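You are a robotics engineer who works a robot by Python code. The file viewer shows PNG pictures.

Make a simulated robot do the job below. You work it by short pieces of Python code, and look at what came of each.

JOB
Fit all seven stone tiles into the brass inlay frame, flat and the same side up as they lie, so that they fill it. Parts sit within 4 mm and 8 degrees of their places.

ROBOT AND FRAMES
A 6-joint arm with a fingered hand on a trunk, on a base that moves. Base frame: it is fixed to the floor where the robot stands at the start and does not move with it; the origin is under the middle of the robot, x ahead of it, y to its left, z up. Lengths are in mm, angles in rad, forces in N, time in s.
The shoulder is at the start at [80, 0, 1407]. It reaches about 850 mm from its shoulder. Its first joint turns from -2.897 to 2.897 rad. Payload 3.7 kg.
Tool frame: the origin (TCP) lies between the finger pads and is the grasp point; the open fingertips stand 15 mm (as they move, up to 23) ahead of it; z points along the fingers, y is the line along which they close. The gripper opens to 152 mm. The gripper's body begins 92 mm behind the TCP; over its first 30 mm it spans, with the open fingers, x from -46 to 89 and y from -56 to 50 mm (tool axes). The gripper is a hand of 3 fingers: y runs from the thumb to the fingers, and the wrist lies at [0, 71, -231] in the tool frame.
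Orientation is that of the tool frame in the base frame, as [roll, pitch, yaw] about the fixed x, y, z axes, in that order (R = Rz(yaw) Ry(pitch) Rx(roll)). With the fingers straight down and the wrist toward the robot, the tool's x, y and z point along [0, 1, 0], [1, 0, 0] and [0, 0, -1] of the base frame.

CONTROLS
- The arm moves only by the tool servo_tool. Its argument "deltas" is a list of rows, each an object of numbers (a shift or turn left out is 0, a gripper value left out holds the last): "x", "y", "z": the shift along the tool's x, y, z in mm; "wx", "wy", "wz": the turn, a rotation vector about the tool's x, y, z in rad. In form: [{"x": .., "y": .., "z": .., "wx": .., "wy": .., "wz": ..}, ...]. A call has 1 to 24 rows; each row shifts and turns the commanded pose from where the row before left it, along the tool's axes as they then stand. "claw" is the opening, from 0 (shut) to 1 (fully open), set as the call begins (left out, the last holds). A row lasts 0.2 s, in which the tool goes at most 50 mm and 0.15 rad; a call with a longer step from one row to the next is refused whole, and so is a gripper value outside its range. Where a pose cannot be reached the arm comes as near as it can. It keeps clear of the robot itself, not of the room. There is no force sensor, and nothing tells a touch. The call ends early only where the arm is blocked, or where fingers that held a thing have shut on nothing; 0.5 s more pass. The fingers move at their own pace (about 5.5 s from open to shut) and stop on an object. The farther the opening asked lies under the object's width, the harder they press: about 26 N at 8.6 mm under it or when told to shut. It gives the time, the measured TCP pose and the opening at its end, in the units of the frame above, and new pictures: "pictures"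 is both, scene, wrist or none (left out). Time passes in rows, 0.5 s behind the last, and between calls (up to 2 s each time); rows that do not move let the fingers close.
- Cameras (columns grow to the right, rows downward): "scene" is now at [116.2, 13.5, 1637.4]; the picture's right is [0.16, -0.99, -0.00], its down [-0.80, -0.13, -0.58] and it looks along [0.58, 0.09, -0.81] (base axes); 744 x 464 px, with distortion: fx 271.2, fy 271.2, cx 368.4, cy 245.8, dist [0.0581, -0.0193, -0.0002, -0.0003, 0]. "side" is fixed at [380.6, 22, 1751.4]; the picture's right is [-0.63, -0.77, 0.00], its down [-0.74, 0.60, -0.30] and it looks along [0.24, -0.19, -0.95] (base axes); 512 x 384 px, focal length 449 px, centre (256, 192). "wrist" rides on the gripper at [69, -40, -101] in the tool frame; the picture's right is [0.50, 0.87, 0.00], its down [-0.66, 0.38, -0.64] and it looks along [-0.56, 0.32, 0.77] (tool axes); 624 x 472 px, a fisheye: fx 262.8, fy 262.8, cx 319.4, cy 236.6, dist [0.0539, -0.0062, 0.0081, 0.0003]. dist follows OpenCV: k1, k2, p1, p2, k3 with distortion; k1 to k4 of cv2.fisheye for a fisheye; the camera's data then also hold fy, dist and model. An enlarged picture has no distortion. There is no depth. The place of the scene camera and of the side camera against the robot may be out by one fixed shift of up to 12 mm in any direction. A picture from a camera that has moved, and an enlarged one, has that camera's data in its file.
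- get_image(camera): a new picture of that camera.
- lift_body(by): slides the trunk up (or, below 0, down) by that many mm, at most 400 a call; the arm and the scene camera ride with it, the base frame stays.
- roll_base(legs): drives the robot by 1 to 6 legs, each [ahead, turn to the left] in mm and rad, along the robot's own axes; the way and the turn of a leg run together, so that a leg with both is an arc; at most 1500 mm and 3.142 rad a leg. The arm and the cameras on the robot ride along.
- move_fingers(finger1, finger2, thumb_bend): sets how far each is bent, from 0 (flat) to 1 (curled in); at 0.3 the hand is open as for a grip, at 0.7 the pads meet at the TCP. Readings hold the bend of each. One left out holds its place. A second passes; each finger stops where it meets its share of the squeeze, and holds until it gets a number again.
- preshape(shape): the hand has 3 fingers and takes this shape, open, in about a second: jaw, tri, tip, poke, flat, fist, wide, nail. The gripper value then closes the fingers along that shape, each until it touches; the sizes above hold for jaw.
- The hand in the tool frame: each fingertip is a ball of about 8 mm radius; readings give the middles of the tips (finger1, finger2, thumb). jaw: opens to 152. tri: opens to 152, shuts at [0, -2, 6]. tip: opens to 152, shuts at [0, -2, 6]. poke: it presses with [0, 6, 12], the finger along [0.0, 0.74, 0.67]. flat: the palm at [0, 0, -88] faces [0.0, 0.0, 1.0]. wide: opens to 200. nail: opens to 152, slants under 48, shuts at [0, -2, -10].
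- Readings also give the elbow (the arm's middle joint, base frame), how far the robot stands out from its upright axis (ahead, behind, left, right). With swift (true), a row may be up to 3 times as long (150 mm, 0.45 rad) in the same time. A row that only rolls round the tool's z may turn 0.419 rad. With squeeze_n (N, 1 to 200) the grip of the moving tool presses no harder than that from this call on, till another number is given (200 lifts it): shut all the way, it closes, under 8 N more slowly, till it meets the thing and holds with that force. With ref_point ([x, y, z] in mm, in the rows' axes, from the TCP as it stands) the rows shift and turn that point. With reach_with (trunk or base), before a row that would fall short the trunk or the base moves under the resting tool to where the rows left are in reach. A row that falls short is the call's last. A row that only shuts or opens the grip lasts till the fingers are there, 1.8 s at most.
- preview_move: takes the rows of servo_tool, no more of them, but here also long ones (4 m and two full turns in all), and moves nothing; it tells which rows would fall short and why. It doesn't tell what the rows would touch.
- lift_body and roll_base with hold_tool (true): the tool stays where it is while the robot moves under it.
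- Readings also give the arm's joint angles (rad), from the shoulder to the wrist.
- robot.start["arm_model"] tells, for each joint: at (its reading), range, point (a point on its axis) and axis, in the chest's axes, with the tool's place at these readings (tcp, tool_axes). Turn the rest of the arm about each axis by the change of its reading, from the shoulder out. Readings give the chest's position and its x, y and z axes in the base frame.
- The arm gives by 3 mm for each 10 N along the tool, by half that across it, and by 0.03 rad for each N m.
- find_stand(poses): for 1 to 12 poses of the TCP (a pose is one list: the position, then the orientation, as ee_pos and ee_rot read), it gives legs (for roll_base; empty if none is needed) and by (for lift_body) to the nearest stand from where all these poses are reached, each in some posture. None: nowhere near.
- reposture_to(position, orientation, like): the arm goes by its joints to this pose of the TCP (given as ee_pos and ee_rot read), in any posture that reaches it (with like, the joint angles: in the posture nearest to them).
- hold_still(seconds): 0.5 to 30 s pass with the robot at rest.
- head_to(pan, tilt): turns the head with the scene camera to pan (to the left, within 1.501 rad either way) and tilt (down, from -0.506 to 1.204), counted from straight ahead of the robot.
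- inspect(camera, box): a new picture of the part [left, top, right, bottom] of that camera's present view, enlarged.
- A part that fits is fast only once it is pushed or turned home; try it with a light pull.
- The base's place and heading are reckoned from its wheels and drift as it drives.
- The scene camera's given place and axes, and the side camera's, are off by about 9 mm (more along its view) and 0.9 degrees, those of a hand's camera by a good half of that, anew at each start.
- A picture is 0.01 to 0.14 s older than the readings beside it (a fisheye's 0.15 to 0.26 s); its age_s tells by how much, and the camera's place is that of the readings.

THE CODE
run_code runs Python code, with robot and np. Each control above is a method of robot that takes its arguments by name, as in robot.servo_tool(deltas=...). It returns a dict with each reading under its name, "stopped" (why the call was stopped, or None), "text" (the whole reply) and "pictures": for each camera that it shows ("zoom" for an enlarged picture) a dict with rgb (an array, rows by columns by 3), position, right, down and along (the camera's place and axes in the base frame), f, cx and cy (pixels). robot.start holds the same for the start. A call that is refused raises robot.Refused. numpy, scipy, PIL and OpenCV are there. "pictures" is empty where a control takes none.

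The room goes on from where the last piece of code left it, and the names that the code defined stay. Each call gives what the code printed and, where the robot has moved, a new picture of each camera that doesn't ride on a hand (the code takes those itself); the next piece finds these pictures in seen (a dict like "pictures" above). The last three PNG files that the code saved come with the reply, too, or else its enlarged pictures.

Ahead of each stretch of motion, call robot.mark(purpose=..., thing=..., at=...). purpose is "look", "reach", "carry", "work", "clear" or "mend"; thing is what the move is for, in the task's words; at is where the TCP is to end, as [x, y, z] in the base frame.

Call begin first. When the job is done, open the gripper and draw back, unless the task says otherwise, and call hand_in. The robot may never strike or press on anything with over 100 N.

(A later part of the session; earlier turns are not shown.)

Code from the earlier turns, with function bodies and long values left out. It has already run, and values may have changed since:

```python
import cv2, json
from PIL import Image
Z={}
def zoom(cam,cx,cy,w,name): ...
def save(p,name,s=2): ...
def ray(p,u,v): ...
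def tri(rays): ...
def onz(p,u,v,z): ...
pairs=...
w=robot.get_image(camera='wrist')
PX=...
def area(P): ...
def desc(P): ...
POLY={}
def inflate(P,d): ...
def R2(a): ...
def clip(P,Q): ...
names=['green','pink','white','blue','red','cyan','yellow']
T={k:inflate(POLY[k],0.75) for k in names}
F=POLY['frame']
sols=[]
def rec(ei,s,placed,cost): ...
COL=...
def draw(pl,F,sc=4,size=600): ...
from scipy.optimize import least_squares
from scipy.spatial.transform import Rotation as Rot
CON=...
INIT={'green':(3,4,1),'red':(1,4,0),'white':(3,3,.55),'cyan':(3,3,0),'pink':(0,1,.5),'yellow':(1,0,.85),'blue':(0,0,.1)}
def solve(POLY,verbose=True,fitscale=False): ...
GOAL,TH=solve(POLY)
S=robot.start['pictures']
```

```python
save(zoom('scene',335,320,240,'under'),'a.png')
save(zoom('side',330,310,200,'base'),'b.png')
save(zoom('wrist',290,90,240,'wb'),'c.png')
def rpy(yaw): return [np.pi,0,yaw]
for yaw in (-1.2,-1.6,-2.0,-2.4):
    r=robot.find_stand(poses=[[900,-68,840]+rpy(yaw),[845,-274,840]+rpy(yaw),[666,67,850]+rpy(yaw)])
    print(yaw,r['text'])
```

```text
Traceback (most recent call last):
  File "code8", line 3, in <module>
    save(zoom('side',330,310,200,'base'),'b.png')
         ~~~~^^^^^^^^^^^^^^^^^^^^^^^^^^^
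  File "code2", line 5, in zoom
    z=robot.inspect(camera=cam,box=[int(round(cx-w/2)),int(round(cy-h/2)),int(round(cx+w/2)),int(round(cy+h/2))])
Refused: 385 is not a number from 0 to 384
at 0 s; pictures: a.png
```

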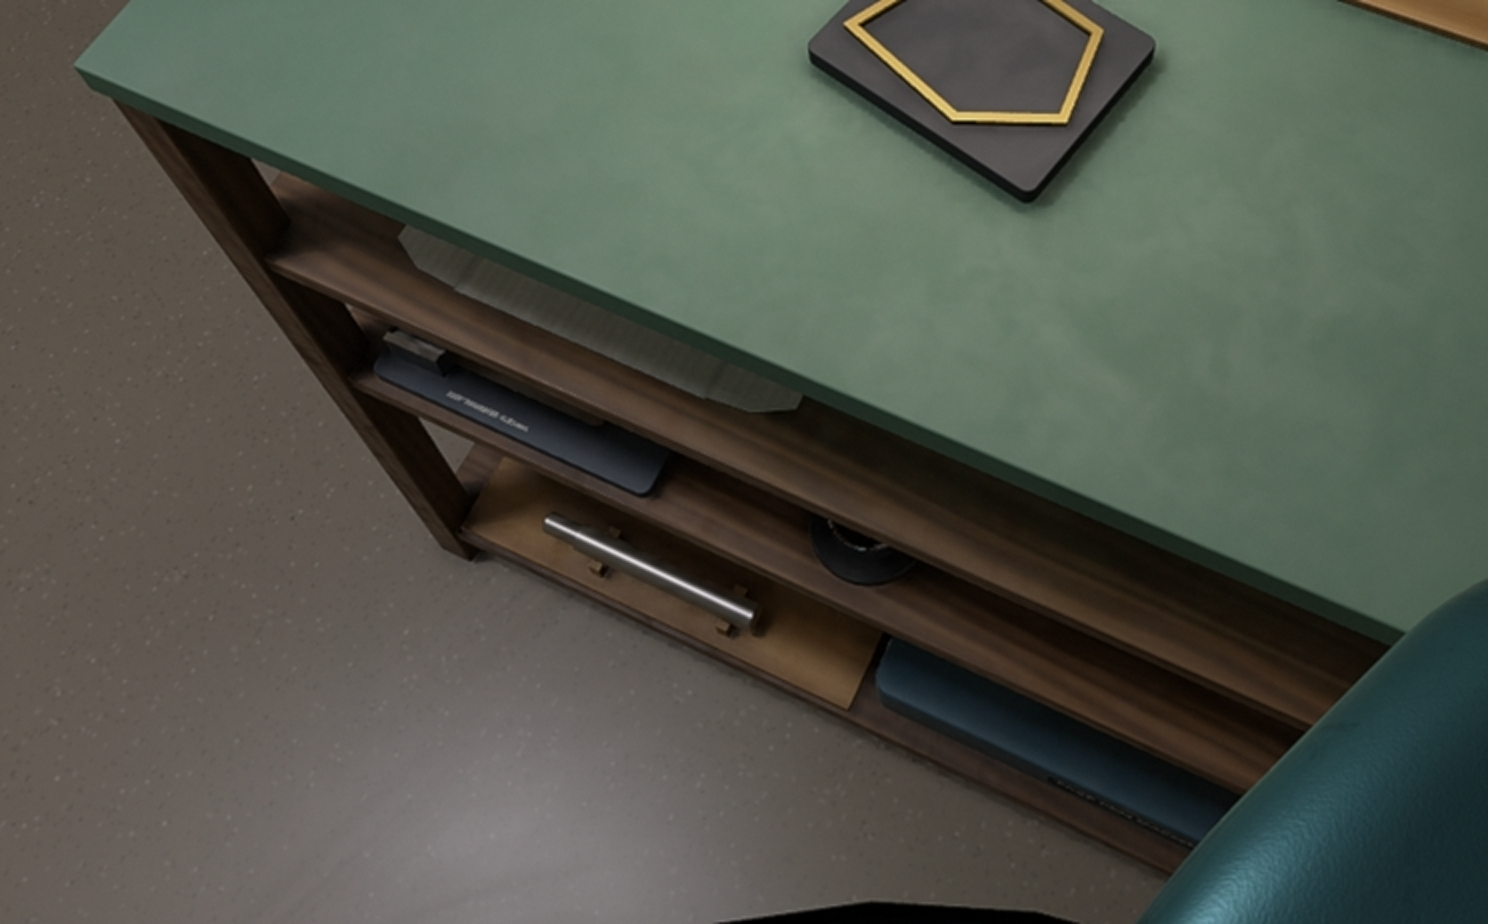

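```python
save(zoom('side',330,305,200,'base'),'b.png')
save(zoom('wrist',290,92,240,'wb'),'c.png')
nT=np.array([np.cos(np.radians(-15.5)),np.sin(np.radians(-15.5)),0]);tT=np.array([-nT[1],nT[0],0])
for uv,z in [((442,548),0),((470,561),0),((75,67),812),((1405,632),812),((490,560),50),((1160,885),50)]:
    X=onz(Z['under'],uv[0]/2,uv[1]/2,z);print(X,X@nT,X@tT)
def rpy(yaw): return [np.pi,0,yaw]
for yaw in (-1.2,-1.6,-2.0,-2.4):
    r=robot.find_stand(poses=[[900,-68,840]+rpy(yaw),[845,-274,840]+rpy(yaw),[666,67,850]+rpy(yaw)])
    print(yaw,r['text'])
for k in POLY: print(k,POLY[k].mean(0)@nT[:2],POLY[k].mean(0)@tT[:2])
```

```text
[562.62 578.22   0.  ] 387.63770428324193 707.5445495227781
[554.84 547.51   0.  ] 388.34559017643465 675.8671766682297
[577.41 602.1  812.  ] 395.5097265905374 734.5085001186902
[ 374.71 -165.13  812.  ] 405.21405239503895 -58.98275948787512
[545.27 513.07  50.  ] 388.3305147805619 640.1260759991587
[ 371.9  -127.26   50.  ] 392.3853249352626 -23.240756583440188
-1.2 legs: None
by: None
-1.6 legs: None
by: None
-2.0 legs: None
by: None
-2.4 legs: None
by: None
green 892.4667234779487 179.14369474058665
pink 860.3551895907113 100.03494501932487
white 818.1067540162043 184.8194088303511
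blue 782.3050034389182 77.5403226804961
red 799.1586452268047 25.949630226547622
cyan 807.0992932287227 -47.30511560259062
yellow 887.4948415706987 -38.09865115253756
frame 624.1600836643795 243.18788832888586
outer 623.7235629804628 243.01439177176684
at 0 s; pictures: scene, side, b.png, c.png
```

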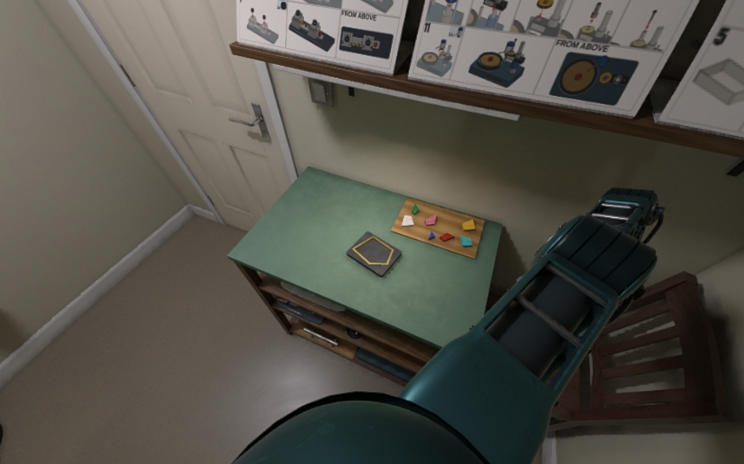

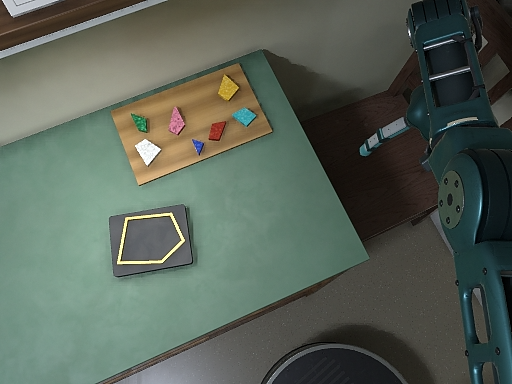

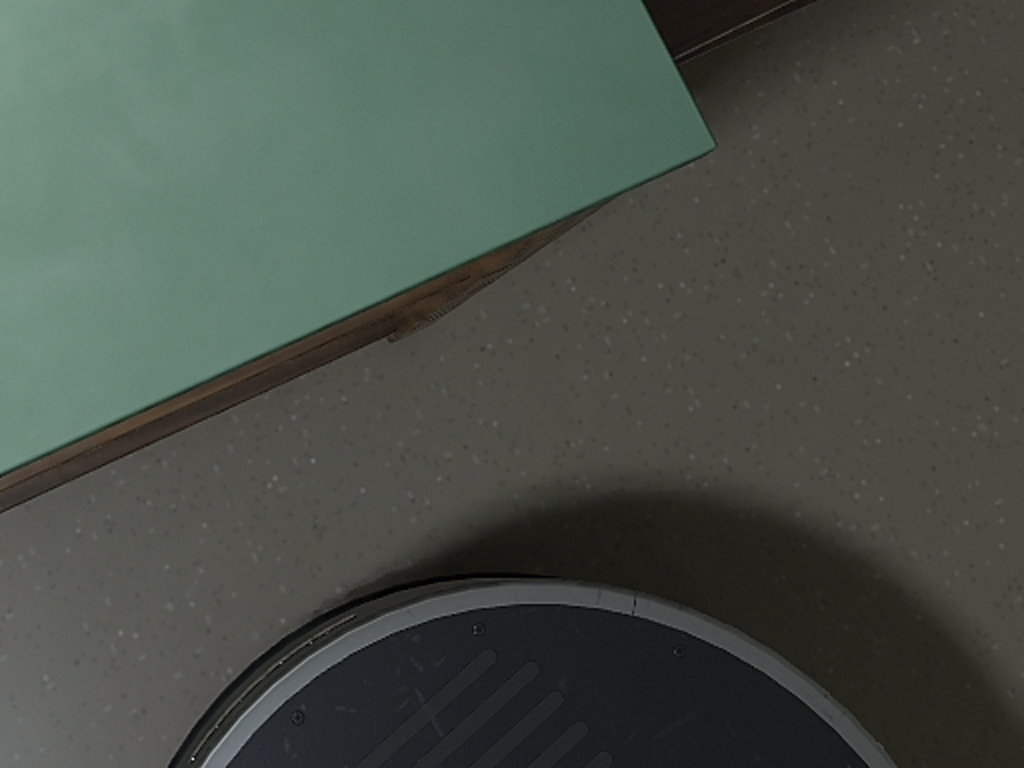

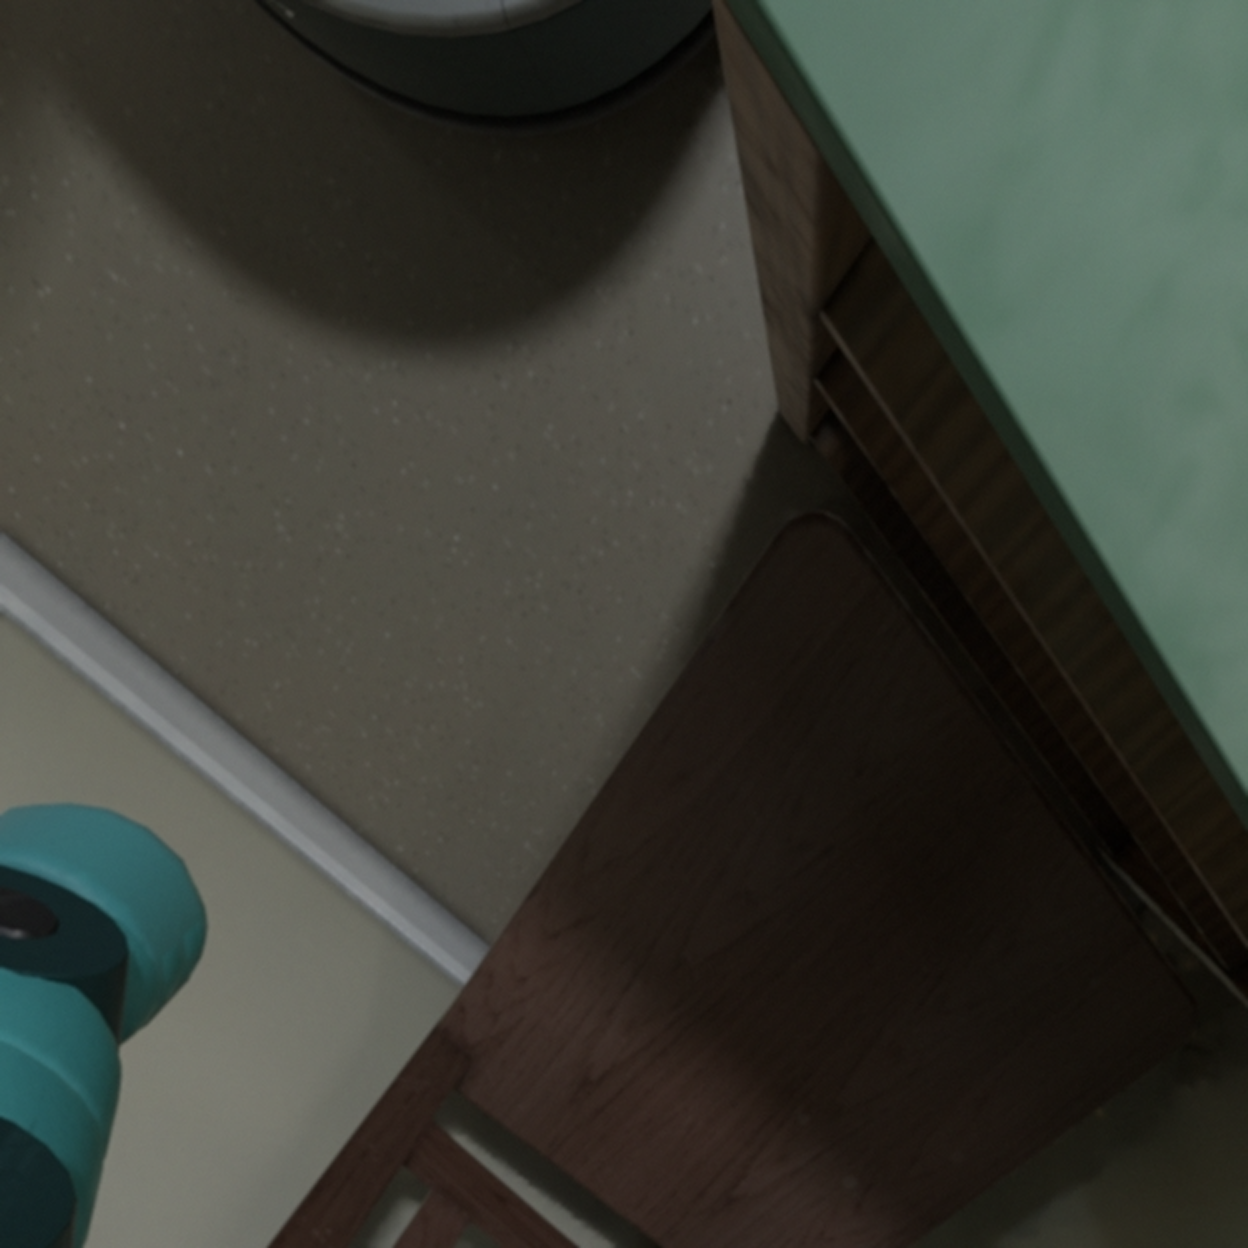

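```python
save(zoom('wrist',572,135,100,'w0'),'a.png')
print({a:b for a,b in Z['w0'].items() if a!='rgb'})
for uv in [(392,341),(437,320)]:
    X=onz(Z['base'],uv[0]/2,uv[1]/2,0);print(X,X@nT,X@tT)
for uv in [(778,410),(806,440)]:
    X=onz(Z['wb'],uv[0]/2,uv[1]/2,0);print(X,X@nT,X@tT)
for z in (50,100,300):
  print(z,[np.linalg.norm(onz(Z['base'],uv[0]/2,uv[1]/2,z)[:2]).round() for uv in [(170,765),(250,665),(350,603),(480,573)]],[np.linalg.norm(onz(Z['wb'],uv[0]/2,uv[1]/2,z)[:2]).round() for uv in [(256,0),(400,106),(510,127),(620,103),(710,28)]])
```

```text
{'position': array([ 417. , -318.3, 1159.3]), 'right': array([ 0.87,  0.5 , -0.  ]), 'down': array([ 0.38, -0.66,  0.64]), 'along': array([ 0.32, -0.56, -0.77]), 'f': 337.9, 'cx': -100.8, 'cy': 724.4, 'age_s': 0.232}
[ 368.02 -216.86    0.  ] 412.5844806263458 -110.62569768521605
[ 358.2  -252.93    0.  ] 412.7695251876151 -148.00531058099622
[ 351.31 -245.3     0.  ] 404.0879430217214 -142.49496322097232
[ 381.82 -249.44    0.  ] 434.59450109892344 -138.33435866128437
50 [np.float64(269.0), np.float64(266.0), np.float64(262.0), np.float64(259.0)] [np.float64(259.0), np.float64(251.0), np.float64(245.0), np.float64(244.0), np.float64(244.0)]
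100 [np.float64(272.0), np.float64(270.0), np.float64(265.0), np.float64(260.0)] [np.float64(258.0), np.float64(258.0), np.float64(255.0), np.float64(257.0), np.float64(256.0)]
300 [np.float64(284.0), np.float64(283.0), np.float64(277.0), np.float64(267.0)] [np.float64(271.0), np.float64(292.0), np.float64(301.0), np.float64(307.0), np.float64(306.0)]
at 0 s; pictures: a.png
```

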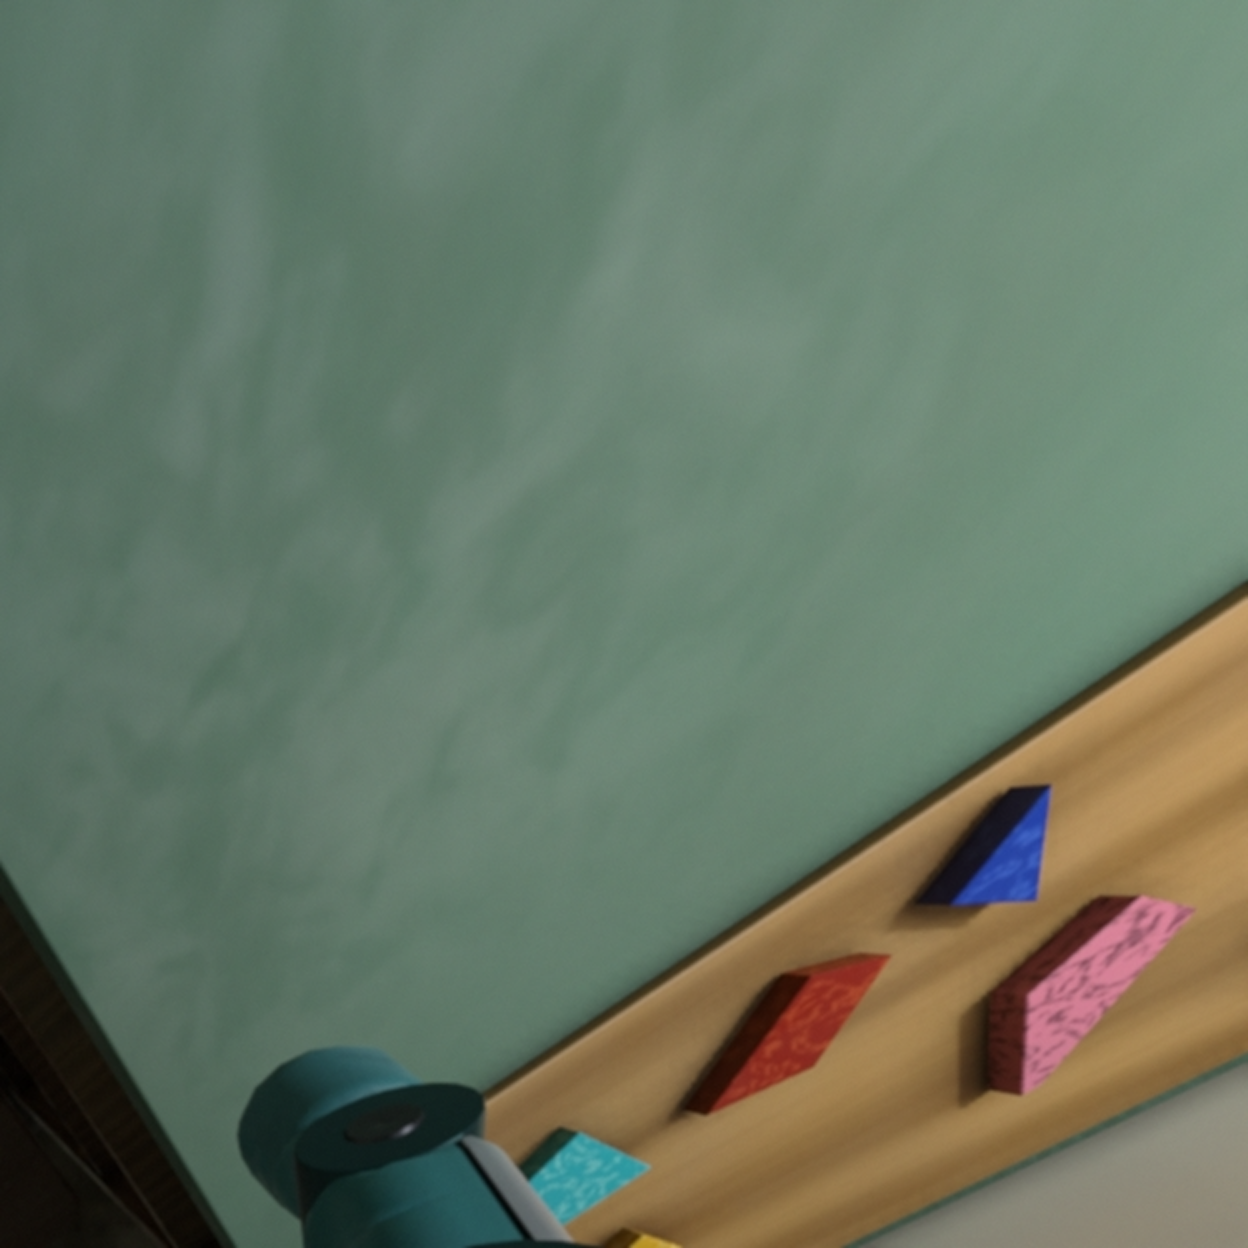

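```python
def camR(p): return np.array([p['right'],p['down'],p['along']]).T
def adj(p,o):
    q=dict(p);R=camR(p);q['position']=p['position']+R@o[:3];R=R@Rot.from_rotvec(o[3:]).as_matrix()
    q['right'],q['down'],q['along']=R.T;return q
def proj(p,X):
    c=(np.atleast_2d(X)-p['position'])@camR(p)
    if p.get('model')=='fisheye':
        r=np.hypot(c[:,0],c[:,1]);t=np.arctan2(r,c[:,2]);k=p['dist'];td=t*(1+k[0]*t**2+k[1]*t**4+k[2]*t**6+k[3]*t**8)
        return c[:,:2]*(td/np.maximum(r,1e-9))[:,None]*p['f']+[p['cx'],p['cy']]
    xy=c[:,:2]/c[:,2:]
    if 'dist' in p:
        r2=(xy**2).sum(1,keepdims=True);xy=xy*(1+p['dist'][0]*r2+p['dist'][1]*r2**2)
    return xy*p['f']+[p['cx'],p['cy']]
Z['side0']=S['side'];Z['scene0']=S['scene']
camof=lambda n:0 if n in('sA','sB','sC','sF','base','side0','fing') else (1 if n in('cA','cF','under','room','scene0') else 2)
obs=[['t' if a!='sF' else 'f',[(a,pa),(b,pb)]] for a,pa,b,pb in pairs]
for i,uv in {8:(650,1167),11:(581,1131),12:(815,1065),13:(706,1114),14:(807,977),15:(891,955),16:(1036,900),17:(950,905),18:(1050,785)}.items(): obs[i][1].append(('w0',uv))
obs+=[['t',[('sA',(721,363)),('w0',(1141,895)),('cA',(611,447))]],['t',[('sA',(810,243)),('w0',(1027,993)),('cA',(702,431))]],['t',[('sA',(612,303)),('w0',(1195,908))]],['t',[('sA',(702,27)),('w0',(1022,1094)),('cA',(738,318))]]]
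obs+=[['b',[('sB',(215,698)),('w0',(1011,787)),('cA',(626,642))]],['b',[('sA',(728,384)),('w0',(1102,897)),('cA',(608,464))]],['b',[('sB',(458,518)),('w0',(783,974)),('cA',(821,662))]],['b',[('sC',(470,472)),('cA',(1068,528))]],['b',[('sB',(785,354)),('cA',(1056,725))]]]
obs+=[['0',[('base',(437,320)),('wb',(778,410))]],['T',[('side0',(524,98)),('room',(1059,621))]]]
def res(x):
    zs=dict(t=x[18],f=x[19],b=x[20],T=x[21]);zs['0']=0;r=[]
    for i,(k,ob) in enumerate(obs):
        X=np.r_[x[22+2*i:24+2*i],zs[k]]
        for n,uv in ob:
            c=camof(n);r+=list((proj(adj(Z[n],x[6*c:6*c+6]),X)[0]-np.array(uv)/2)/(0.7 if k in 'tfb' else 1.5))
    r+=list((proj(adj(Z['fing'],x[:6]),np.array([457.2+42,-387.5+73,1058.5-6]))[0]-np.array([275,515])/2)/8)
    r+=list(x[:3]/9)+list(x[3:6]/.01)+list(x[6:9]/9)+list(x[9:12]/.01)+list(x[12:15]/3)+list(x[15:18]/.006)
    return np.array(r)
x0=np.r_[np.zeros(18),830,828,820,812,np.concatenate([onz(Z[ob[0][0]],*np.array(ob[0][1])/2,0 if k=='0' else 828)[:2] for k,ob in obs])]
s=least_squares(res,x0,x_scale='jac');x=s.x;sd=np.sqrt(np.diag(np.linalg.inv(s.jac.T@s.jac)))
print(np.sqrt(np.mean(s.fun**2)));print(x[:18].reshape(3,6)*[1,1,1,1e3,1e3,1e3]);print(x[18:22],sd[18:24])
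OFF0=x[:18].reshape(3,6).copy()
for k,(im,pts) in PX.items():
    POLY[k]=np.array([onz(adj(Z[im],OFF0[0]),u/2,v/2,x[19] if k in('frame','outer') else x[18])[:2] for u,v in pts[::-1]])
    print(k,POLY[k].mean(0),POLY[k].mean(0)@nT[:2],POLY[k].mean(0)@tT[:2])
for n,uv,z in [('base',(392,341),0),('base',(437,320),0),('under',(442,548),0),('under',(1160,885),50),('base',(716,146),x[20]-6),('under',(75,67),x[20]-6),('room',(1059,621),x[20]-6),('room',(336,404),x[20]-6)]:
    X=onz(adj(Z[n],OFF0[camof(n)]),uv[0]/2,uv[1]/2,z);print(n,X,X@nT,X@tT)
GOAL,TH=solve(POLY)
```

```text
0.5442548927716758
[[ -0.96  -5.22  -0.43  -3.1    0.38 -12.59]
 [ 12.31 -11.31  -4.54   2.4   -2.16   2.73]
 [ -1.58   3.76   1.26  -8.71  -3.72   3.92]]
[870.49 874.58 861.84 848.99] [ 4.3   4.54  4.34 14.97  4.3   3.26]
green [885.31 -59.47] 869.0079220934441 179.2863740431079
pink [ 836.49 -124.75] 839.4018638130309 103.32686031968699
white [818.16 -36.07] 798.0431857499386 183.88762511759327
blue [ 759.03 -126.52] 765.2318639559649 80.92024183509072
red [ 762.01 -178.36] 781.9605734839723 31.76989663960786
cyan [ 751.49 -248.08] 790.4560770101962 -38.22521216774979
yellow [ 827.9  -259.11] 867.0382873627333 -28.44198258519745
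frame [651.58  65.01] 610.506593070371 236.77366183961087
outer [651.13  64.96] 610.0924772094546 236.60274857847216
base [ 366.33 -221.95    0.  ] 412.3148176579876 -115.97901951050984
base [ 356.93 -258.2     0.  ] 412.9474474628157 -153.4195778966055
under [578.2  577.29   0.  ] 402.8991873894535 710.810270329585
under [ 384.75 -133.66   50.  ] 406.4799420650876 -25.97833787132054
base [ 352.69 -251.66  855.84] 407.1139637484416 -148.25170399324773
under [570.68 571.61 855.84] 397.17180124106835 703.3256564051765
room [ 865.38 -387.99  855.84] 937.5935055497877 -142.6113068739125
room [1085.79  432.61  855.84] 930.6924761958209 707.0381214637873
('green', 2, 'red', 2) [1.25 1.14]
('pink', 3, 'yellow', 2) [1.08 1.3 ]
('white', 2, 'cyan', 0) [1.15 1.12]
('pink', 2, 'cyan', 1) [0.86 1.25]
('yellow', 3, 'white', 1) [1.1  1.12]
('blue', 2, 'green', 0) [1.36 1.11]
('yellow', 0, 'blue', 1) [1.15 1.27]
('red', 3, 'white', 0) [1.15 1.06]
('green', 1, 'white', 0) [1.2  1.15]
('green', 4, 'frame', 0) [0.79 0.65]
('blue', 0, 'frame', 0) [0.55 1.02]
('yellow', 1, 'frame', 0) [0.66 0.7 ]
('pink', 4, 'frame', 0) [0.8  0.93]
('pink', 0, 'frame', 1) [0.76 0.26]
('pink', 1, 'frame', 2) [0.93 0.87]
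('cyan', 2, 'frame', 2) [0.71 0.78]
('cyan', 3, 'frame', 3) [0.46 0.79]
('white', 3, 'frame', 3) [0.78 0.61]
('red', 0, 'frame', 3) [0.71 0.83]
('red', 1, 'frame', 4) [0.69 0.69]
('green', 3, 'frame', 4) [0.88 0.7 ]
scale,gap,framegap [1751.38    1.16    0.73]
{'green': np.float64(106.8), 'pink': np.float64(146.3), 'white': np.float64(-31.3), 'blue': np.float64(-68.9), 'red': np.float64(-167.9), 'cyan': np.float64(-25.4), 'yellow': np.float64(-51.8)}
at 0 s; pictures: none, as the robot has not moved
```

```python
a=zoom('wrist',323,325,100,'th')['rgb'];b=zoom('wrist',150,140,100,'f1')['rgb']
Image.fromarray(np.hstack([a,b])).save('a.png')
def centroid(P):
    Q=np.roll(P,-1,0);cr=P[:,0]*Q[:,1]-P[:,1]*Q[:,0];return ((P+Q)*cr[:,None]).sum(0)/(3*cr.sum())
def closest(P,p):
    e=np.roll(P,-1,0)-P;L=np.linalg.norm(e,axis=1);t0=((p-P)*e).sum(1)/L**2;t=np.clip(t0,0,1);q=P+e*t[:,None]
    d=np.linalg.norm(p-q,axis=1);i=d.argmin();ins=np.all(e[:,0]*(p-P)[:,1]-e[:,1]*(p-P)[:,0]>0)
    return (-d[i] if ins else d[i]),q[i],i,min(t0[i],1-t0[i])*L[i]
# psi = azimuth of tool y (toward the wrist); thumb at psi+180, finger1 at psi+60, finger2 at psi-60
def fdirs(psi): return np.array([[np.cos(psi+a),np.sin(psi+a)] for a in (np.pi/3,-np.pi/3,np.pi)])
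def grasp(P,psi,rb=8):
    U=fdirs(psi);s=least_squares(lambda x:[closest(P,x[:2]+x[2]*u)[0]-rb for u in U],np.r_[centroid(P),25]);c,r=s.x[:2],s.x[2]
    cs=[closest(P,c+r*u) for u in U];N=np.array([(c+r*u-k[1])/rb for u,k in zip(U,cs)])
    dev=np.degrees(np.arctan2(U[:,0]*N[:,1]-U[:,1]*N[:,0],(U*N).sum(1)))
    C=np.array([k[1] for k in cs]);C=C if area(C)>0 else C[::-1]
    return dict(c=c,r=r,dev=dev,edges=[int(k[2]) for k in cs],marg=np.array([k[3] for k in cs]),com=-closest(C,centroid(P))[0],ok=s.cost<1e-4)
SH=np.array([220.,0])
for k in names:
    c=centroid(POLY[k]);az=np.degrees(np.arctan2(*(SH-c)[::-1]));print(k,'dist',np.linalg.norm(c-SH).round(),'toward robot',az.round(),'rot',np.degrees(TH[k]).round())
    for p in range(120,240,5):
        g=grasp(POLY[k],np.radians(p))
        if g['ok'] and abs(g['dev']).max()<48: print('  ',p,'r',g['r'].round(1),g['dev'].round(),g['edges'],g['marg'].round(1),'com',g['com'].round(1),'d',np.linalg.norm(g['c']-SH).round())
```

```text
14.0
   210 r 25.8 [-12.   8.  11.] [3, 1, 0] [ 7.5 -5.9 14.3] com -1.5 d 614.0
   215 r 25.7 [-17.  24.   6.] [3, 1, 0] [10.2 -7.4 12.9] com -0.9 d 614.0
   220 r 25.4 [-22.  39.   1.] [3, 2, 0] [13.7  0.7 12.5] com 0.7 d 616.0
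   225 r 25.2 [-27.  34.  -4.] [3, 2, 0] [17.6  4.7 12.6] com 2.7 d 618.0
   230 r 25.1 [-32.  29.  -9.] [3, 2, 0] [21.5  8.5 12.7] com 4.6 d 620.0
   235 r 25.2 [-37.  24. -14.] [3, 2, 0] [23.2 12.4 12.7] com 6.3 d 622.0
white dist 597.0 toward robot 177.0 rot -31.0
   120 r 27.9 [ 16.  24. -13.] [1, 0, 2] [18.6 15.6 17.1] com 9.8 d 595.0
   125 r 27.7 [ 11.  19. -18.] [1, 0, 2] [21.9 17.3 14.5] com 9.6 d 595.0
   130 r 27.6 [  6.  14. -23.] [1, 0, 2] [20.9 19.  11.9] com 8.8 d 596.0
   135 r 27.8 [  1.   9. -28.] [1, 0, 2] [17.6 20.7  9.4] com 8.1 d 596.0
   140 r 28.2 [ -4.   4. -33.] [1, 0, 2] [14.3 22.4  6.7] com 7.7 d 597.0
   145 r 28.8 [ -9.  -1. -38.] [1, 0, 2] [10.9 24.2  4. ] com 7.4 d 598.0
   150 r 29.7 [-14.  -6. -43.] [1, 0, 2] [ 7.2 26.1  1.1] com 7.4 d 598.0
   155 r 30.8 [-19. -11. -34.] [1, 0, 2] [ 3.5 26.1 -1.8] com 7.7 d 599.0
   160 r 31.9 [-24. -16. -20.] [1, 0, 2] [ 0.2 23.3 -4.3] com 8.7 d 599.0
   165 r 32.7 [-11. -21.  -4.] [1, 0, 2] [-2.5 20.2 -6.5] com 8.2 d 599.0
   170 r 33.1 [ -2. -26.   8.] [1, 0, 3] [-4.2 16.8  1.2] com 7.4 d 598.0
   175 r 33.5 [  5. -31.   3.] [1, 0, 3] [-5.6 13.2  5.1] com 7.9 d 598.0
   180 r 34.0 [ 14. -36.  -2.] [1, 0, 3] [-6.8  9.9  9.3] com 9.1 d 597.0
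   185 r 34.5 [ 25. -41.  -7.] [1, 0, 3] [-7.7  6.9 12.2] com 10.8 d 597.0
   190 r 34.6 [ 37. -46. -12.] [2, 0, 3] [0.7 4.7 7.3] com 10.4 d 597.0
   205 r 36.0 [ 22. -25.  35.] [2, 0, 0] [ 7.4 -4.7 -3.3] com 9.4 d 594.0
   220 r 31.3 [ 7. 36. 44.] [2, 1, 0] [13.7  4.1  8. ] com 8.4 d 592.0
   225 r 30.0 [ 2. 31. 39.] [2, 1, 0] [16.9  8.1 10.1] com 8.7 d 593.0
   230 r 29.1 [-3. 26. 34.] [2, 1, 0] [19.8 11.8 12. ] com 9.1 d 593.0
   235 r 28.4 [-8. 21. 29.] [2, 1, 0] [19.8 15.3 13.9] com 9.6 d 594.0
blue dist 554.0 toward robot 167.0 rot -69.0
   120 r 17.3 [32. 16.  2.] [0, 2, 1] [10.3 16.4  5.9] com 3.8 d 552.0
   125 r 16.9 [27. 11. -3.] [0, 2, 1] [12.2 17.4  7.8] com 3.9 d 553.0
   130 r 16.7 [22.  6. -8.] [0, 2, 1] [14.  18.3  9.6] com 4.0 d 553.0
   135 r 16.5 [ 17.   1. -13.] [0, 2, 1] [13.  19.2 11.4] com 4.0 d 554.0
   140 r 16.6 [ 12.  -4. -18.] [0, 2, 1] [11.3 19.7 13.2] com 3.8 d 554.0
   145 r 16.7 [  7.  -9. -23.] [0, 2, 1] [ 9.5 18.8 12.3] com 3.6 d 555.0
   150 r 17.0 [  2. -14. -28.] [0, 2, 1] [ 7.6 17.9 10.5] com 3.5 d 555.0
   155 r 17.4 [ -3. -19. -33.] [0, 2, 1] [ 5.7 16.9  8.5] com 3.4 d 556.0
   160 r 18.0 [ -8. -24. -38.] [0, 2, 1] [ 3.7 15.9  6.5] com 3.5 d 557.0
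   165 r 18.8 [-13. -29. -43.] [0, 2, 1] [ 1.5 14.8  4.3] com 3.6 d 557.0
   175 r 20.7 [  4. -39. -45.] [0, 2, 1] [-3.5 12.8 -1.1] com 4.4 d 559.0
   180 r 21.3 [ 18. -44. -29.] [0, 2, 1] [-5.7 12.2 -3.9] com 4.7 d 560.0
   210 r 20.9 [-41.  22.  46.] [0, 0, 2] [-2.3 -5.2 12.7] com 4.6 d 546.0
   215 r 21.0 [-22.  40.  41.] [0, 0, 2] [-5.2 -2.3 12.5] com 4.7 d 547.0
   225 r 19.5 [12. 47. 31.] [0, 0, 2] [-8.   3.8 13.2] com 4.3 d 550.0
   230 r 18.5 [12. 42. 26.] [1, 0, 2] [ 1.7  6.2 14.3] com 4.0 d 551.0
   235 r 17.8 [ 7. 37. 21.] [1, 0, 2] [ 3.9  8.3 15.4] com 3.9 d 552.0
red dist 571.0 toward robot 162.0 rot -168.0
   120 r 23.8 [ 34. -19.  34.] [1, 3, 2] [12.1 14.5  7. ] com 4.7 d 576.0
   125 r 23.5 [ 29. -24.  29.] [1, 3, 2] [12.5 17.5 10.4] com 6.0 d 576.0
   130 r 23.4 [ 24. -29.  24.] [1, 3, 2] [13.  14.4 13.7] com 7.2 d 575.0
   135 r 23.5 [ 19. -34.  19.] [1, 3, 2] [13.4 11.3 13.9] com 7.4 d 574.0
   140 r 23.8 [ 14. -39.  14.] [1, 3, 2] [13.9  8.2 10.5] com 6.3 d 574.0
   145 r 24.3 [  9. -44.   9.] [1, 3, 2] [14.3  4.9  7.1] com 5.1 d 573.0
   155 r 25.7 [ -1. -41.   0.] [1, 0, 2] [15.5 -7.9 -0.2] com 3.1 d 572.0
   160 r 26.1 [ -6. -24.  19.] [1, 0, 2] [16.5 -6.9 -3.4] com 3.6 d 571.0
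   165 r 26.0 [-11.  -5.  35.] [1, 0, 2] [17.6 -4.7 -5.8] com 4.2 d 570.0
   175 r 24.9 [-21.  21.  46.] [1, 0, 3] [21.4  2.   1.2] com 6.0 d 568.0
   180 r 24.6 [-26.  16.  41.] [1, 0, 3] [21.7  5.4  2.5] com 7.0 d 568.0
   185 r 24.4 [-31.  11.  36.] [1, 0, 3] [19.3  8.8  3.9] com 7.4 d 568.0
   190 r 24.5 [-36.   6.  31.] [1, 0, 3] [16.9 11.1  5.2] com 8.0 d 567.0
   195 r 24.7 [-41.   1.  26.] [1, 0, 3] [14.5  7.7  6.5] com 8.3 d 567.0
   200 r 25.1 [-46.  -4.  21.] [1, 0, 3] [12.   4.2  7.9] com 7.6 d 567.0
   230 r 24.9 [43. 44. -9.] [1, 1, 3] [-7.  11.1  7.9] com 2.0 d 578.0
   235 r 24.2 [ 39.  39. -14.] [2, 1, 3] [ 3.6 11.6 11.3] com 3.3 d 577.0
cyan dist 586.0 toward robot 155.0 rot -25.0
   120 r 27.9 [ 10.  42. -17.] [1, 0, 2] [7.5 4.1 3.8] com 6.1 d 586.0
   125 r 27.5 [  5.  37. -22.] [1, 0, 2] [11.1  6.4  1.8] com 6.9 d 586.0
   130 r 27.3 [  0.  32. -26.] [1, 0, 2] [14.7  8.6 -0.2] com 7.8 d 587.0
   135 r 27.2 [ -5.  27. -18.] [1, 0, 2] [14.  11.  -1.9] com 6.8 d 587.0
   140 r 27.1 [-10.  22. -12.] [1, 0, 2] [10.7 13.5 -3.4] com 6.2 d 587.0
   145 r 27.1 [-15.  17.  -6.] [1, 0, 2] [ 7.7 16.3 -4.7] com 6.0 d 588.0
   150 r 27.2 [-20.  12.  -1.] [1, 0, 2] [ 4.7 19.2 -5.8] com 6.4 d 587.0
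   155 r 27.3 [-25.   7.   5.] [1, 0, 2] [ 1.9 19.5 -6.7] com 6.7 d 587.0
   160 r 27.6 [-24.   2.  11.] [1, 0, 2] [-0.8 16.3 -7.4] com 5.0 d 587.0
   165 r 27.7 [-13.  -3.   8.] [1, 0, 3] [-3.  13.2  1.8] com 4.0 d 586.0
   170 r 27.8 [-2. -8.  3.] [1, 0, 3] [-4.9 10.5  4.2] com 3.7 d 586.0
   175 r 27.9 [  8. -13.  -2.] [1, 0, 3] [-6.4  8.1  7. ] com 3.9 d 586.0
   180 r 28.0 [ 20. -18.  -7.] [1, 0, 3] [-7.5  6.  10.1] com 4.7 d 586.0
   185 r 28.0 [ 35. -23. -12.] [1, 0, 3] [-8.   4.5 13.6] com 6.2 d 586.0
   190 r 27.7 [ 33. -28. -17.] [2, 0, 3] [ 2.9  3.7 15.4] com 7.9 d 586.0
   195 r 27.7 [ 28. -33. -22.] [2, 0, 3] [ 6.3  2.8 11.5] com 7.3 d 586.0
   200 r 27.9 [ 23. -38. -27.] [2, 0, 3] [9.7 2.  7.7] com 7.2 d 586.0
   205 r 28.3 [ 18. -43. -32.] [2, 0, 3] [13.1  1.2  3.7] com 7.7 d 587.0
   215 r 29.8 [  8. -41. -10.] [2, 0, 0] [13.  -1.8 -7.8] com 8.0 d 586.0
   220 r 30.3 [  3. -24.  12.] [2, 0, 0] [11.3 -4.5 -6.1] com 7.1 d 585.0
   225 r 30.2 [-2. -4. 31.] [2, 0, 0] [ 9.9 -6.9 -3.5] com 6.4 d 584.0
   230 r 29.4 [-7. 18. 47.] [2, 0, 0] [ 8.1 -8.  -0.7] com 5.5 d 584.0
   235 r 28.5 [-12.  15.  47.] [2, 1, 0] [5.9 3.7 1.8] com 5.6 d 585.0
yellow dist 663.0 toward robot 157.0 rot -52.0
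   120 r 28.1 [ 14. -23. -24.] [1, 3, 2] [17.   7.9 19.9] com 9.3 d 663.0
   125 r 28.6 [  9. -28. -29.] [1, 3, 2] [18.8  6.6 16.3] com 9.7 d 664.0
   130 r 29.4 [  4. -33. -34.] [1, 3, 2] [15.5  5.2 12.6] com 10.0 d 665.0
   135 r 30.4 [ -1. -38. -39.] [1, 3, 2] [12.   3.8  8.7] com 9.2 d 667.0
   140 r 31.8 [ -6. -43. -44.] [1, 3, 2] [8.3 2.2 4.4] com 8.4 d 668.0
   150 r 35.2 [-16. -36. -20.] [1, 0, 2] [ 0.7 -6.3 -4.5] com 6.8 d 671.0
   155 r 36.1 [ -7. -16.   2.] [1, 0, 2] [-1.9 -3.5 -7. ] com 6.6 d 671.0
   160 r 36.0 [ 6.  5. 21.] [1, 0, 2] [-4.2 -0.1 -8. ] com 6.6 d 670.0
   165 r 35.1 [16.  0. 44.] [1, 0, 2] [-5.8  4.  -7.3] com 8.3 d 669.0
   170 r 33.9 [17. -5. 47.] [1, 0, 3] [-6.3  9.   3.9] com 10.6 d 666.0
   175 r 32.9 [ 17. -10.  42.] [1, 0, 3] [-6.7 13.8  8.6] com 10.0 d 664.0
   180 r 32.2 [ 16. -15.  37.] [1, 0, 3] [-7.  10.3 13.1] com 8.9 d 662.0
   185 r 31.8 [ 16. -20.  32.] [1, 0, 3] [-7.3  5.9 17.5] com 8.4 d 660.0
   190 r 31.6 [ 15. -25.  27.] [1, 0, 3] [-7.6  1.7 21.9] com 8.6 d 657.0
   195 r 31.4 [ 17. -14.  22.] [1, 0, 3] [-7.8 -2.2 24.2] com 6.6 d 655.0
   200 r 30.9 [16.  3. 17.] [2, 0, 3] [ 1.4 -4.9 20.8] com 4.9 d 655.0
   205 r 30.3 [11. 18. 12.] [2, 0, 3] [ 4.1 -6.8 18. ] com 3.9 d 655.0
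   210 r 29.7 [ 6. 33.  7.] [2, 0, 3] [ 7.2 -7.8 15.8] com 3.8 d 655.0
   215 r 28.9 [ 1. 39.  2.] [2, 1, 3] [10.9  1.6 14.3] com 4.4 d 656.0
   220 r 28.3 [-4. 34. -3.] [2, 1, 3] [14.5  4.8 12.9] com 5.3 d 658.0
   225 r 27.9 [-9. 29. -8.] [2, 1, 3] [18.   7.9 11.7] com 6.3 d 659.0
   230 r 27.8 [-14.  24. -13.] [2, 1, 3] [21.4 10.9 10.4] com 7.5 d 660.0
   235 r 27.8 [-19.  19. -18.] [2, 1, 3] [23.3 13.9  9.1] com 8.8 d 661.0
at 0 s; pictures: a.png
```

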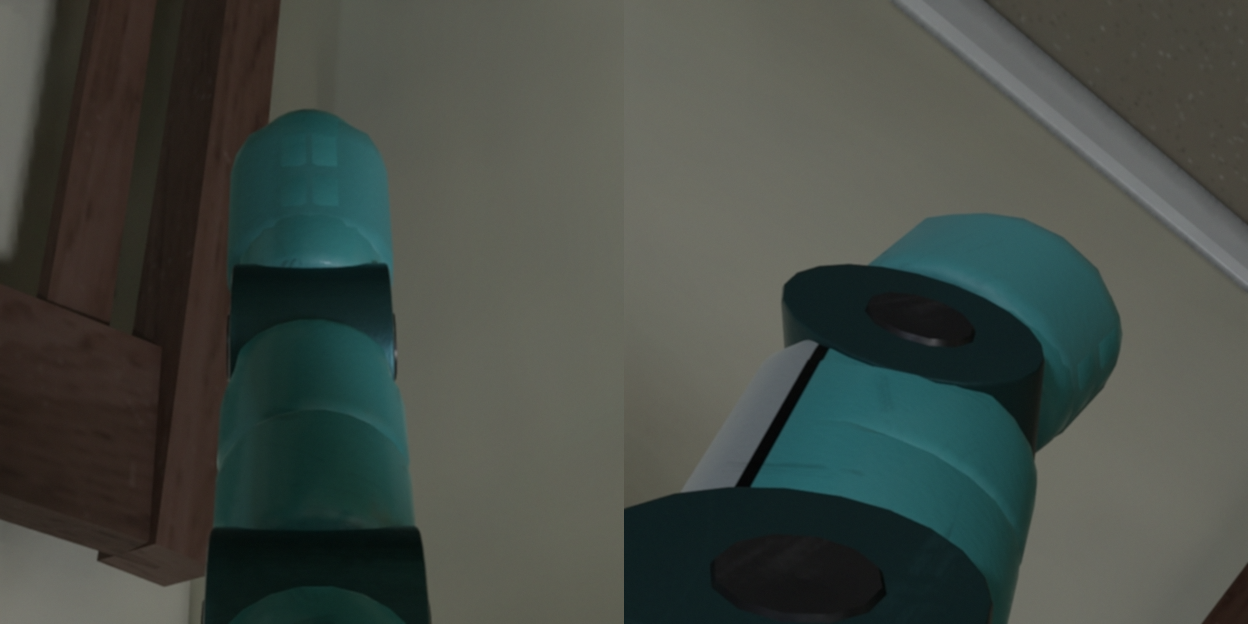

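```python
for k in ['green','pink']:
    c=centroid(POLY[k]);az=np.degrees(np.arctan2(*(SH-c)[::-1]));print(k,'dist',np.linalg.norm(c-SH).round(),'toward robot',az.round(),'rot',np.degrees(TH[k]).round())
    for p in range(120,240,5):
        g=grasp(POLY[k],np.radians(p))
        if g['ok'] and abs(g['dev']).max()<46: print('  ',p,'r',g['r'].round(1),g['dev'].round(),g['edges'],g['marg'].round(1),'com',g['com'].round(1),'d',np.linalg.norm(g['c']-SH).round())
AM=robot.start['arm_model'];Q0=np.array(AM['at']);RNG=np.array(AM['range']);AP=np.array(AM['point']);AX=np.array(AM['axis']);JI=[0,1,3,4,5,6]
def fk(q,full=False):
    R=np.eye(3);t=np.zeros(3);pts={}
    for i in JI:
        pts[i]=R@AP[i]+t
        Ri=Rot.from_rotvec(AX[i]/np.linalg.norm(AX[i])*(q[i]-Q0[i])).as_matrix();t=R@(AP[i]-Ri@AP[i])+t;R=R@Ri
    out=R@np.array(AM['tcp'])+t,R@np.array(AM['tool_axes']).T
    return (*out,pts) if full else out
def Rdown(psi): # tool y at azimuth psi
    y=np.array([np.cos(psi),np.sin(psi),0]);z=np.array([0,0,-1.]);return np.array([np.cross(y,z),y,z]).T
def ik(p,R,chest,q0):
    def f(x):
        q=np.zeros(7);q[JI]=x;a,b=fk(q);return np.r_[a+chest-p,300*Rot.from_matrix(b@R.T).as_rotvec()]
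    s=least_squares(f,np.clip(np.array(q0)[JI],RNG[JI,0]+1e-3,RNG[JI,1]-1e-3),bounds=(RNG[JI,0],RNG[JI,1]));q=np.zeros(7);q[JI]=s.x;return q,np.linalg.norm(s.fun)
print(fk(np.zeros(7),True))
# shelf front edge: intersect the planes from two cameras
def plane(p,a,b):
    o,d1=ray(p,*a);_,d2=ray(p,*b);n=np.cross(d1,d2);return n,n@o
for uv in [(60,1),(1487,295),(212,52),(1110,240)]:
    o,d=ray(adj(Z['room'],OFF0[1]),uv[0]/2,uv[1]/2);print(uv,[(n,round((o+d*(n-o@nT)/(d@nT))[2])) for n in (700,750,800)])
for uv in [(0,52),(140,0),(0,60),(160,2)]:
    o,d=ray(adj(Z['side0'],OFF0[0]),*uv);print(uv,[(n,round((o+d*(n-o@nT)/(d@nT))[2])) for n in (700,750,800)])
```

```text
green dist 665.0 toward robot 175.0 rot 107.0
   120 r 23.2 [ 28.  21. -20.] [1, 0, 2] [-7.9 12.2 -5.2] com -0.8 d 654.0
   125 r 22.7 [45. 16. -6.] [1, 0, 3] [-7.8 11.5  0.3] com -1.1 d 655.0
   135 r 21.5 [ 44.   6. -16.] [2, 0, 3] [ 5.7 11.4  7.3] com 1.6 d 659.0
   140 r 21.1 [ 39.   1. -21.] [2, 0, 3] [ 8.9 11.4 10.5] com 3.1 d 661.0
   145 r 20.9 [ 34.  -4. -26.] [2, 0, 3] [12.1 11.4 13.7] com 4.4 d 663.0
   150 r 20.8 [ 29.  -9. -31.] [2, 0, 3] [15.2 11.4 16.9] com 5.6 d 665.0
   155 r 20.9 [ 24. -14. -36.] [2, 0, 3] [12.4 11.4 15.4] com 6.1 d 666.0
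   160 r 21.2 [ 19. -19. -41.] [2, 0, 3] [ 9.2 11.3 12.2] com 4.8 d 668.0
   165 r 21.7 [ 14. -24. -46.] [2, 0, 3] [ 5.9 11.3  8.8] com 3.5 d 670.0
   215 r 24.0 [-19. -29.  46.] [2, 1, 0] [-2.4  6.6 15.3] com 6.4 d 660.0
   220 r 23.4 [-34. -34.  41.] [2, 1, 0] [-1.1  2.2 20.4] com 4.8 d 656.0
   235 r 23.2 [-35.  10.  26.] [2, 1, 0] [-2.9 -6.9 12.9] com -0.4 d 653.0
pink dist 625.0 toward robot 169.0 rot 146.0
   120 r 25.6 [ 19. -19. -42.] [2, 0, 3] [11.5 12.8 19.2] com 7.9 d 624.0
   180 r 26.9 [18. -9. 41.] [3, 1, 0] [ 1.7 10.4 20.2] com 6.6 d 622.0
   185 r 26.4 [ 13. -14.  36.] [3, 1, 0] [ 2.3  9.3 23.9] com 4.9 d 620.0
   190 r 26.0 [  8. -19.  31.] [3, 1, 0] [ 2.9  5.9 25.9] com 3.2 d 618.0
   195 r 25.8 [  3. -24.  26.] [3, 1, 0] [ 3.5  2.4 22.5] com 1.4 d 617.0
   200 r 25.9 [ -2. -22.  21.] [3, 1, 0] [ 4.1 -0.9 19.1] com -0.3 d 615.0
   205 r 25.9 [-7. -6. 16.] [3, 1, 0] [ 5.5 -3.7 16.4] com -1.3 d 614.0
   210 r 25.8 [-12.   8.  11.] [3, 1, 0] [ 7.5 -5.9 14.3] com -1.5 d 614.0
   215 r 25.7 [-17.  24.   6.] [3, 1, 0] [10.2 -7.4 12.9] com -0.9 d 614.0
   220 r 25.4 [-22.  39.   1.] [3, 2, 0] [13.7  0.7 12.5] com 0.7 d 616.0
   225 r 25.2 [-27.  34.  -4.] [3, 2, 0] [17.6  4.7 12.6] com 2.7 d 618.0
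   230 r 25.1 [-32.  29.  -9.] [3, 2, 0] [21.5  8.5 12.7] com 4.6 d 620.0
   235 r 25.2 [-37.  24. -14.] [3, 2, 0] [23.2 12.4 12.7] com 6.3 d 622.0
(array([ 173.9 ,    0.21, -824.94]), array([[-0.  ,  0.77,  0.64],
       [ 1.  ,  0.  ,  0.  ],
       [-0.  ,  0.64, -0.77]]), {0: array([79.9,  0.2, 98.3]), 1: array([79.97,  0.26,  0.1 ]), 3: array([ 115.02,    0.17, -341.14]), 4: array([  79.89,    0.19, -424.97]), 5: array([  79.92,    0.23, -602.87]), 6: array([  79.92,    0.22, -672.86])})
(60, 1) [(700, 1364), (750, 1340), (800, 1315)]
(1487, 295) [(700, 1367), (750, 1343), (800, 1318)]
(212, 52) [(700, 1352), (750, 1327), (800, 1301)]
(1110, 240) [(700, 1355), (750, 1330), (800, 1305)]
(0, 52) [(700, 1381), (750, 1325), (800, 1270)]
(140, 0) [(700, 1387), (750, 1332), (800, 1277)]
(0, 60) [(700, 1371), (750, 1314), (800, 1257)]
(160, 2) [(700, 1375), (750, 1319), (800, 1262)]
at 0 s; pictures: none, as the robot has not moved
```

```python
import time
for z in (80,120,160):
  print(z,[np.linalg.norm(onz(adj(Z['base'],OFF0[0]),uv[0]/2,uv[1]/2,z)[:2]).round() for uv in [(170,765),(250,665),(350,603),(480,573)]],[np.linalg.norm(onz(adj(Z['wb'],OFF0[2]),uv[0]/2,uv[1]/2,z)[:2]).round() for uv in [(256,0),(400,106),(510,127),(620,103),(710,28)]],
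  [np.linalg.norm(onz(adj(Z['under'],OFF0[1]),uv[0]/2,uv[1]/2,z)[:2]).round() for uv in [(720,922),(872,901),(1035,911)]])
print([onz(adj(Z['base'],OFF0[0]),u/2,v/2,50)@nT for u,v in [(1,513),(200,421),(385,337)]])
PSI={'green':[150],'pink':[110,-130,-175],'white':[125,-115],'blue':[137,-103],'red':[128,-112,-173],'cyan':[140,-165,-95],'yellow':[116]}
def seed(psi,p,chest):
    az=np.arctan2(p[1]-chest[1],p[0]-chest[0]-80);d=(psi-az+np.pi)%(2*np.pi)-np.pi
    return [-az,1.0,0,0.6,-0.6*np.sin(d),-1.4,-d*0.9]
def ikw(p,R,base,cz,q0=None):
    Rb=Rot.from_euler('z',base[2]).as_matrix();pl=Rb.T@(p-np.array([base[0],base[1],cz]));Rl=Rb.T@R
    if q0 is None:q0=seed(np.arctan2(Rl[1,1],Rl[0,1]),pl,np.zeros(3))
    return ik(pl,Rl,np.zeros(3),q0)
B=(139.5,-9.8,-0.14)
def togoal(k,c): return R2(TH[k])@(c-POLY[k].mean(0))+GOAL[k].mean(0)
for k in names:
    for p in PSI[k]:
        g=grasp(POLY[k],np.radians(p));out=[]
        for P,ps in ((np.r_[g['c'],883],np.radians(p)),(np.r_[togoal(k,g['c']),897],np.radians(p)+TH[k])):
            ok=[]
            for cz in range(1100,1481,20):
                q,e=ikw(P,Rdown(ps),B,cz)
                if e<0.3 and fk(q,True)[2][3][2]+cz>856+100: ok.append(cz)
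            out.append((ok[0],ok[-1]) if ok else None)
        print(k,p,round(p+np.degrees(TH[k])),out)
```

```text
80 [np.float64(264.0), np.float64(264.0), np.float64(262.0), np.float64(262.0)] [np.float64(267.0), np.float64(266.0), np.float64(263.0), np.float64(264.0), np.float64(262.0)] [np.float64(371.0), np.float64(347.0), np.float64(346.0)]
120 [np.float64(266.0), np.float64(267.0), np.float64(265.0), np.float64(263.0)] [np.float64(267.0), np.float64(272.0), np.float64(272.0), np.float64(273.0), np.float64(272.0)] [np.float64(364.0), np.float64(341.0), np.float64(340.0)]
160 [np.float64(269.0), np.float64(270.0), np.float64(267.0), np.float64(264.0)] [np.float64(268.0), np.float64(278.0), np.float64(280.0), np.float64(283.0), np.float64(281.0)] [np.float64(357.0), np.float64(335.0), np.float64(335.0)]
[np.float64(412.3328695663436), np.float64(414.48171968135534), np.float64(415.5462962222884)]
green 150 257 [(1100, 1180), (1220, 1480)]
pink 110 256 [(1100, 1260), (1280, 1480)]
pink -130 16 [(1100, 1260), (1480, 1480)]
pink -175 -29 [(1100, 1360), (1480, 1480)]
white 125 94 [(1100, 1340), (1340, 1480)]
white -115 -146 [(1100, 1320), (1240, 1480)]
blue 137 68 [(1160, 1460), (1440, 1460)]
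blue -103 -172 [(1180, 1360), (1280, 1480)]
red 128 -40 [(1120, 1420), (1400, 1420)]
red -112 -280 [(1120, 1320), (1380, 1440)]
red -173 -341 [(1160, 1460), (1360, 1360)]
cyan 140 115 [(1140, 1420), (1260, 1480)]
cyan -165 -190 [(1100, 1400), (1260, 1480)]
cyan -95 -120 [(1100, 1140), (1240, 1480)]
yellow 116 64 [(1100, 1160), (1460, 1480)]
at 0 s; pictures: none, as the robot has not moved
```

```python
g=grasp(POLY['red'],np.radians(128))
robot.mark(purpose='reach',thing='red stone tile',at=[float(g['c'][0]),float(g['c'][1]),883])
r=robot.roll_base(legs=[[137,-0.14]]);print(r['text']);LAST=r
w=robot.get_image(camera='wrist');np.set_printoptions(precision=4);print({a:b for a,b in w['pictures']['wrist'].items() if a!='rgb'});np.set_printoptions(precision=2)
save(w['pictures']['wrist'],'a.png');save(zoom('side',280,305,160,'base2'),'b.png')
```

```text
t: 1.8
ee_pos: [536.0, -457.7, 1055.9]
ee_rot: [-3.14, -0.003, 1.432]
finger_gap: 152.0
shape: jaw
bend: [0.3, 0.3, 0.3]
fingertips: [[73.0, 42.0, 6.1], [-73.7, 41.5, 6.5], [-0.4, -84.1, 5.8]]
joint angles: [0.714, 1.356, 0.0, 0.04, -0.464, -1.923, -0.757]
elbow: [439.0, -276.8, 1369.2]
trunk travel left (down, up): [-768.0, 72.0]
robot x, y, heading: [136.5, -9.5, -0.139]
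stands out: [592.0, 268.0, 304.0, 473.0]
chest position: [137.3, -11.7, 1408.1]
chest axes: [[0.9904, -0.1385, -0.0015], [0.1385, 0.9904, 0.0006], [0.0014, -0.0008, 1.0]]
head pan, tilt: [0.157, 0.948]
{'position': array([ 505.3, -384.7, 1159.9]), 'right': array([ 0.9268,  0.3754, -0.0015]), 'down': array([ 0.2882, -0.709 ,  0.6436]), 'along': array([ 0.2406, -0.597 , -0.7653]), 'f': 262.8, 'cx': 319.4, 'cy': 236.6, 'fy': 262.8, 'dist': array([ 0.0539, -0.0062,  0.0081,  0.0003]), 'model': 'fisheye', 'age_s': 0.216}
at 2 s; pictures: scene, side, a.png, b.png
```

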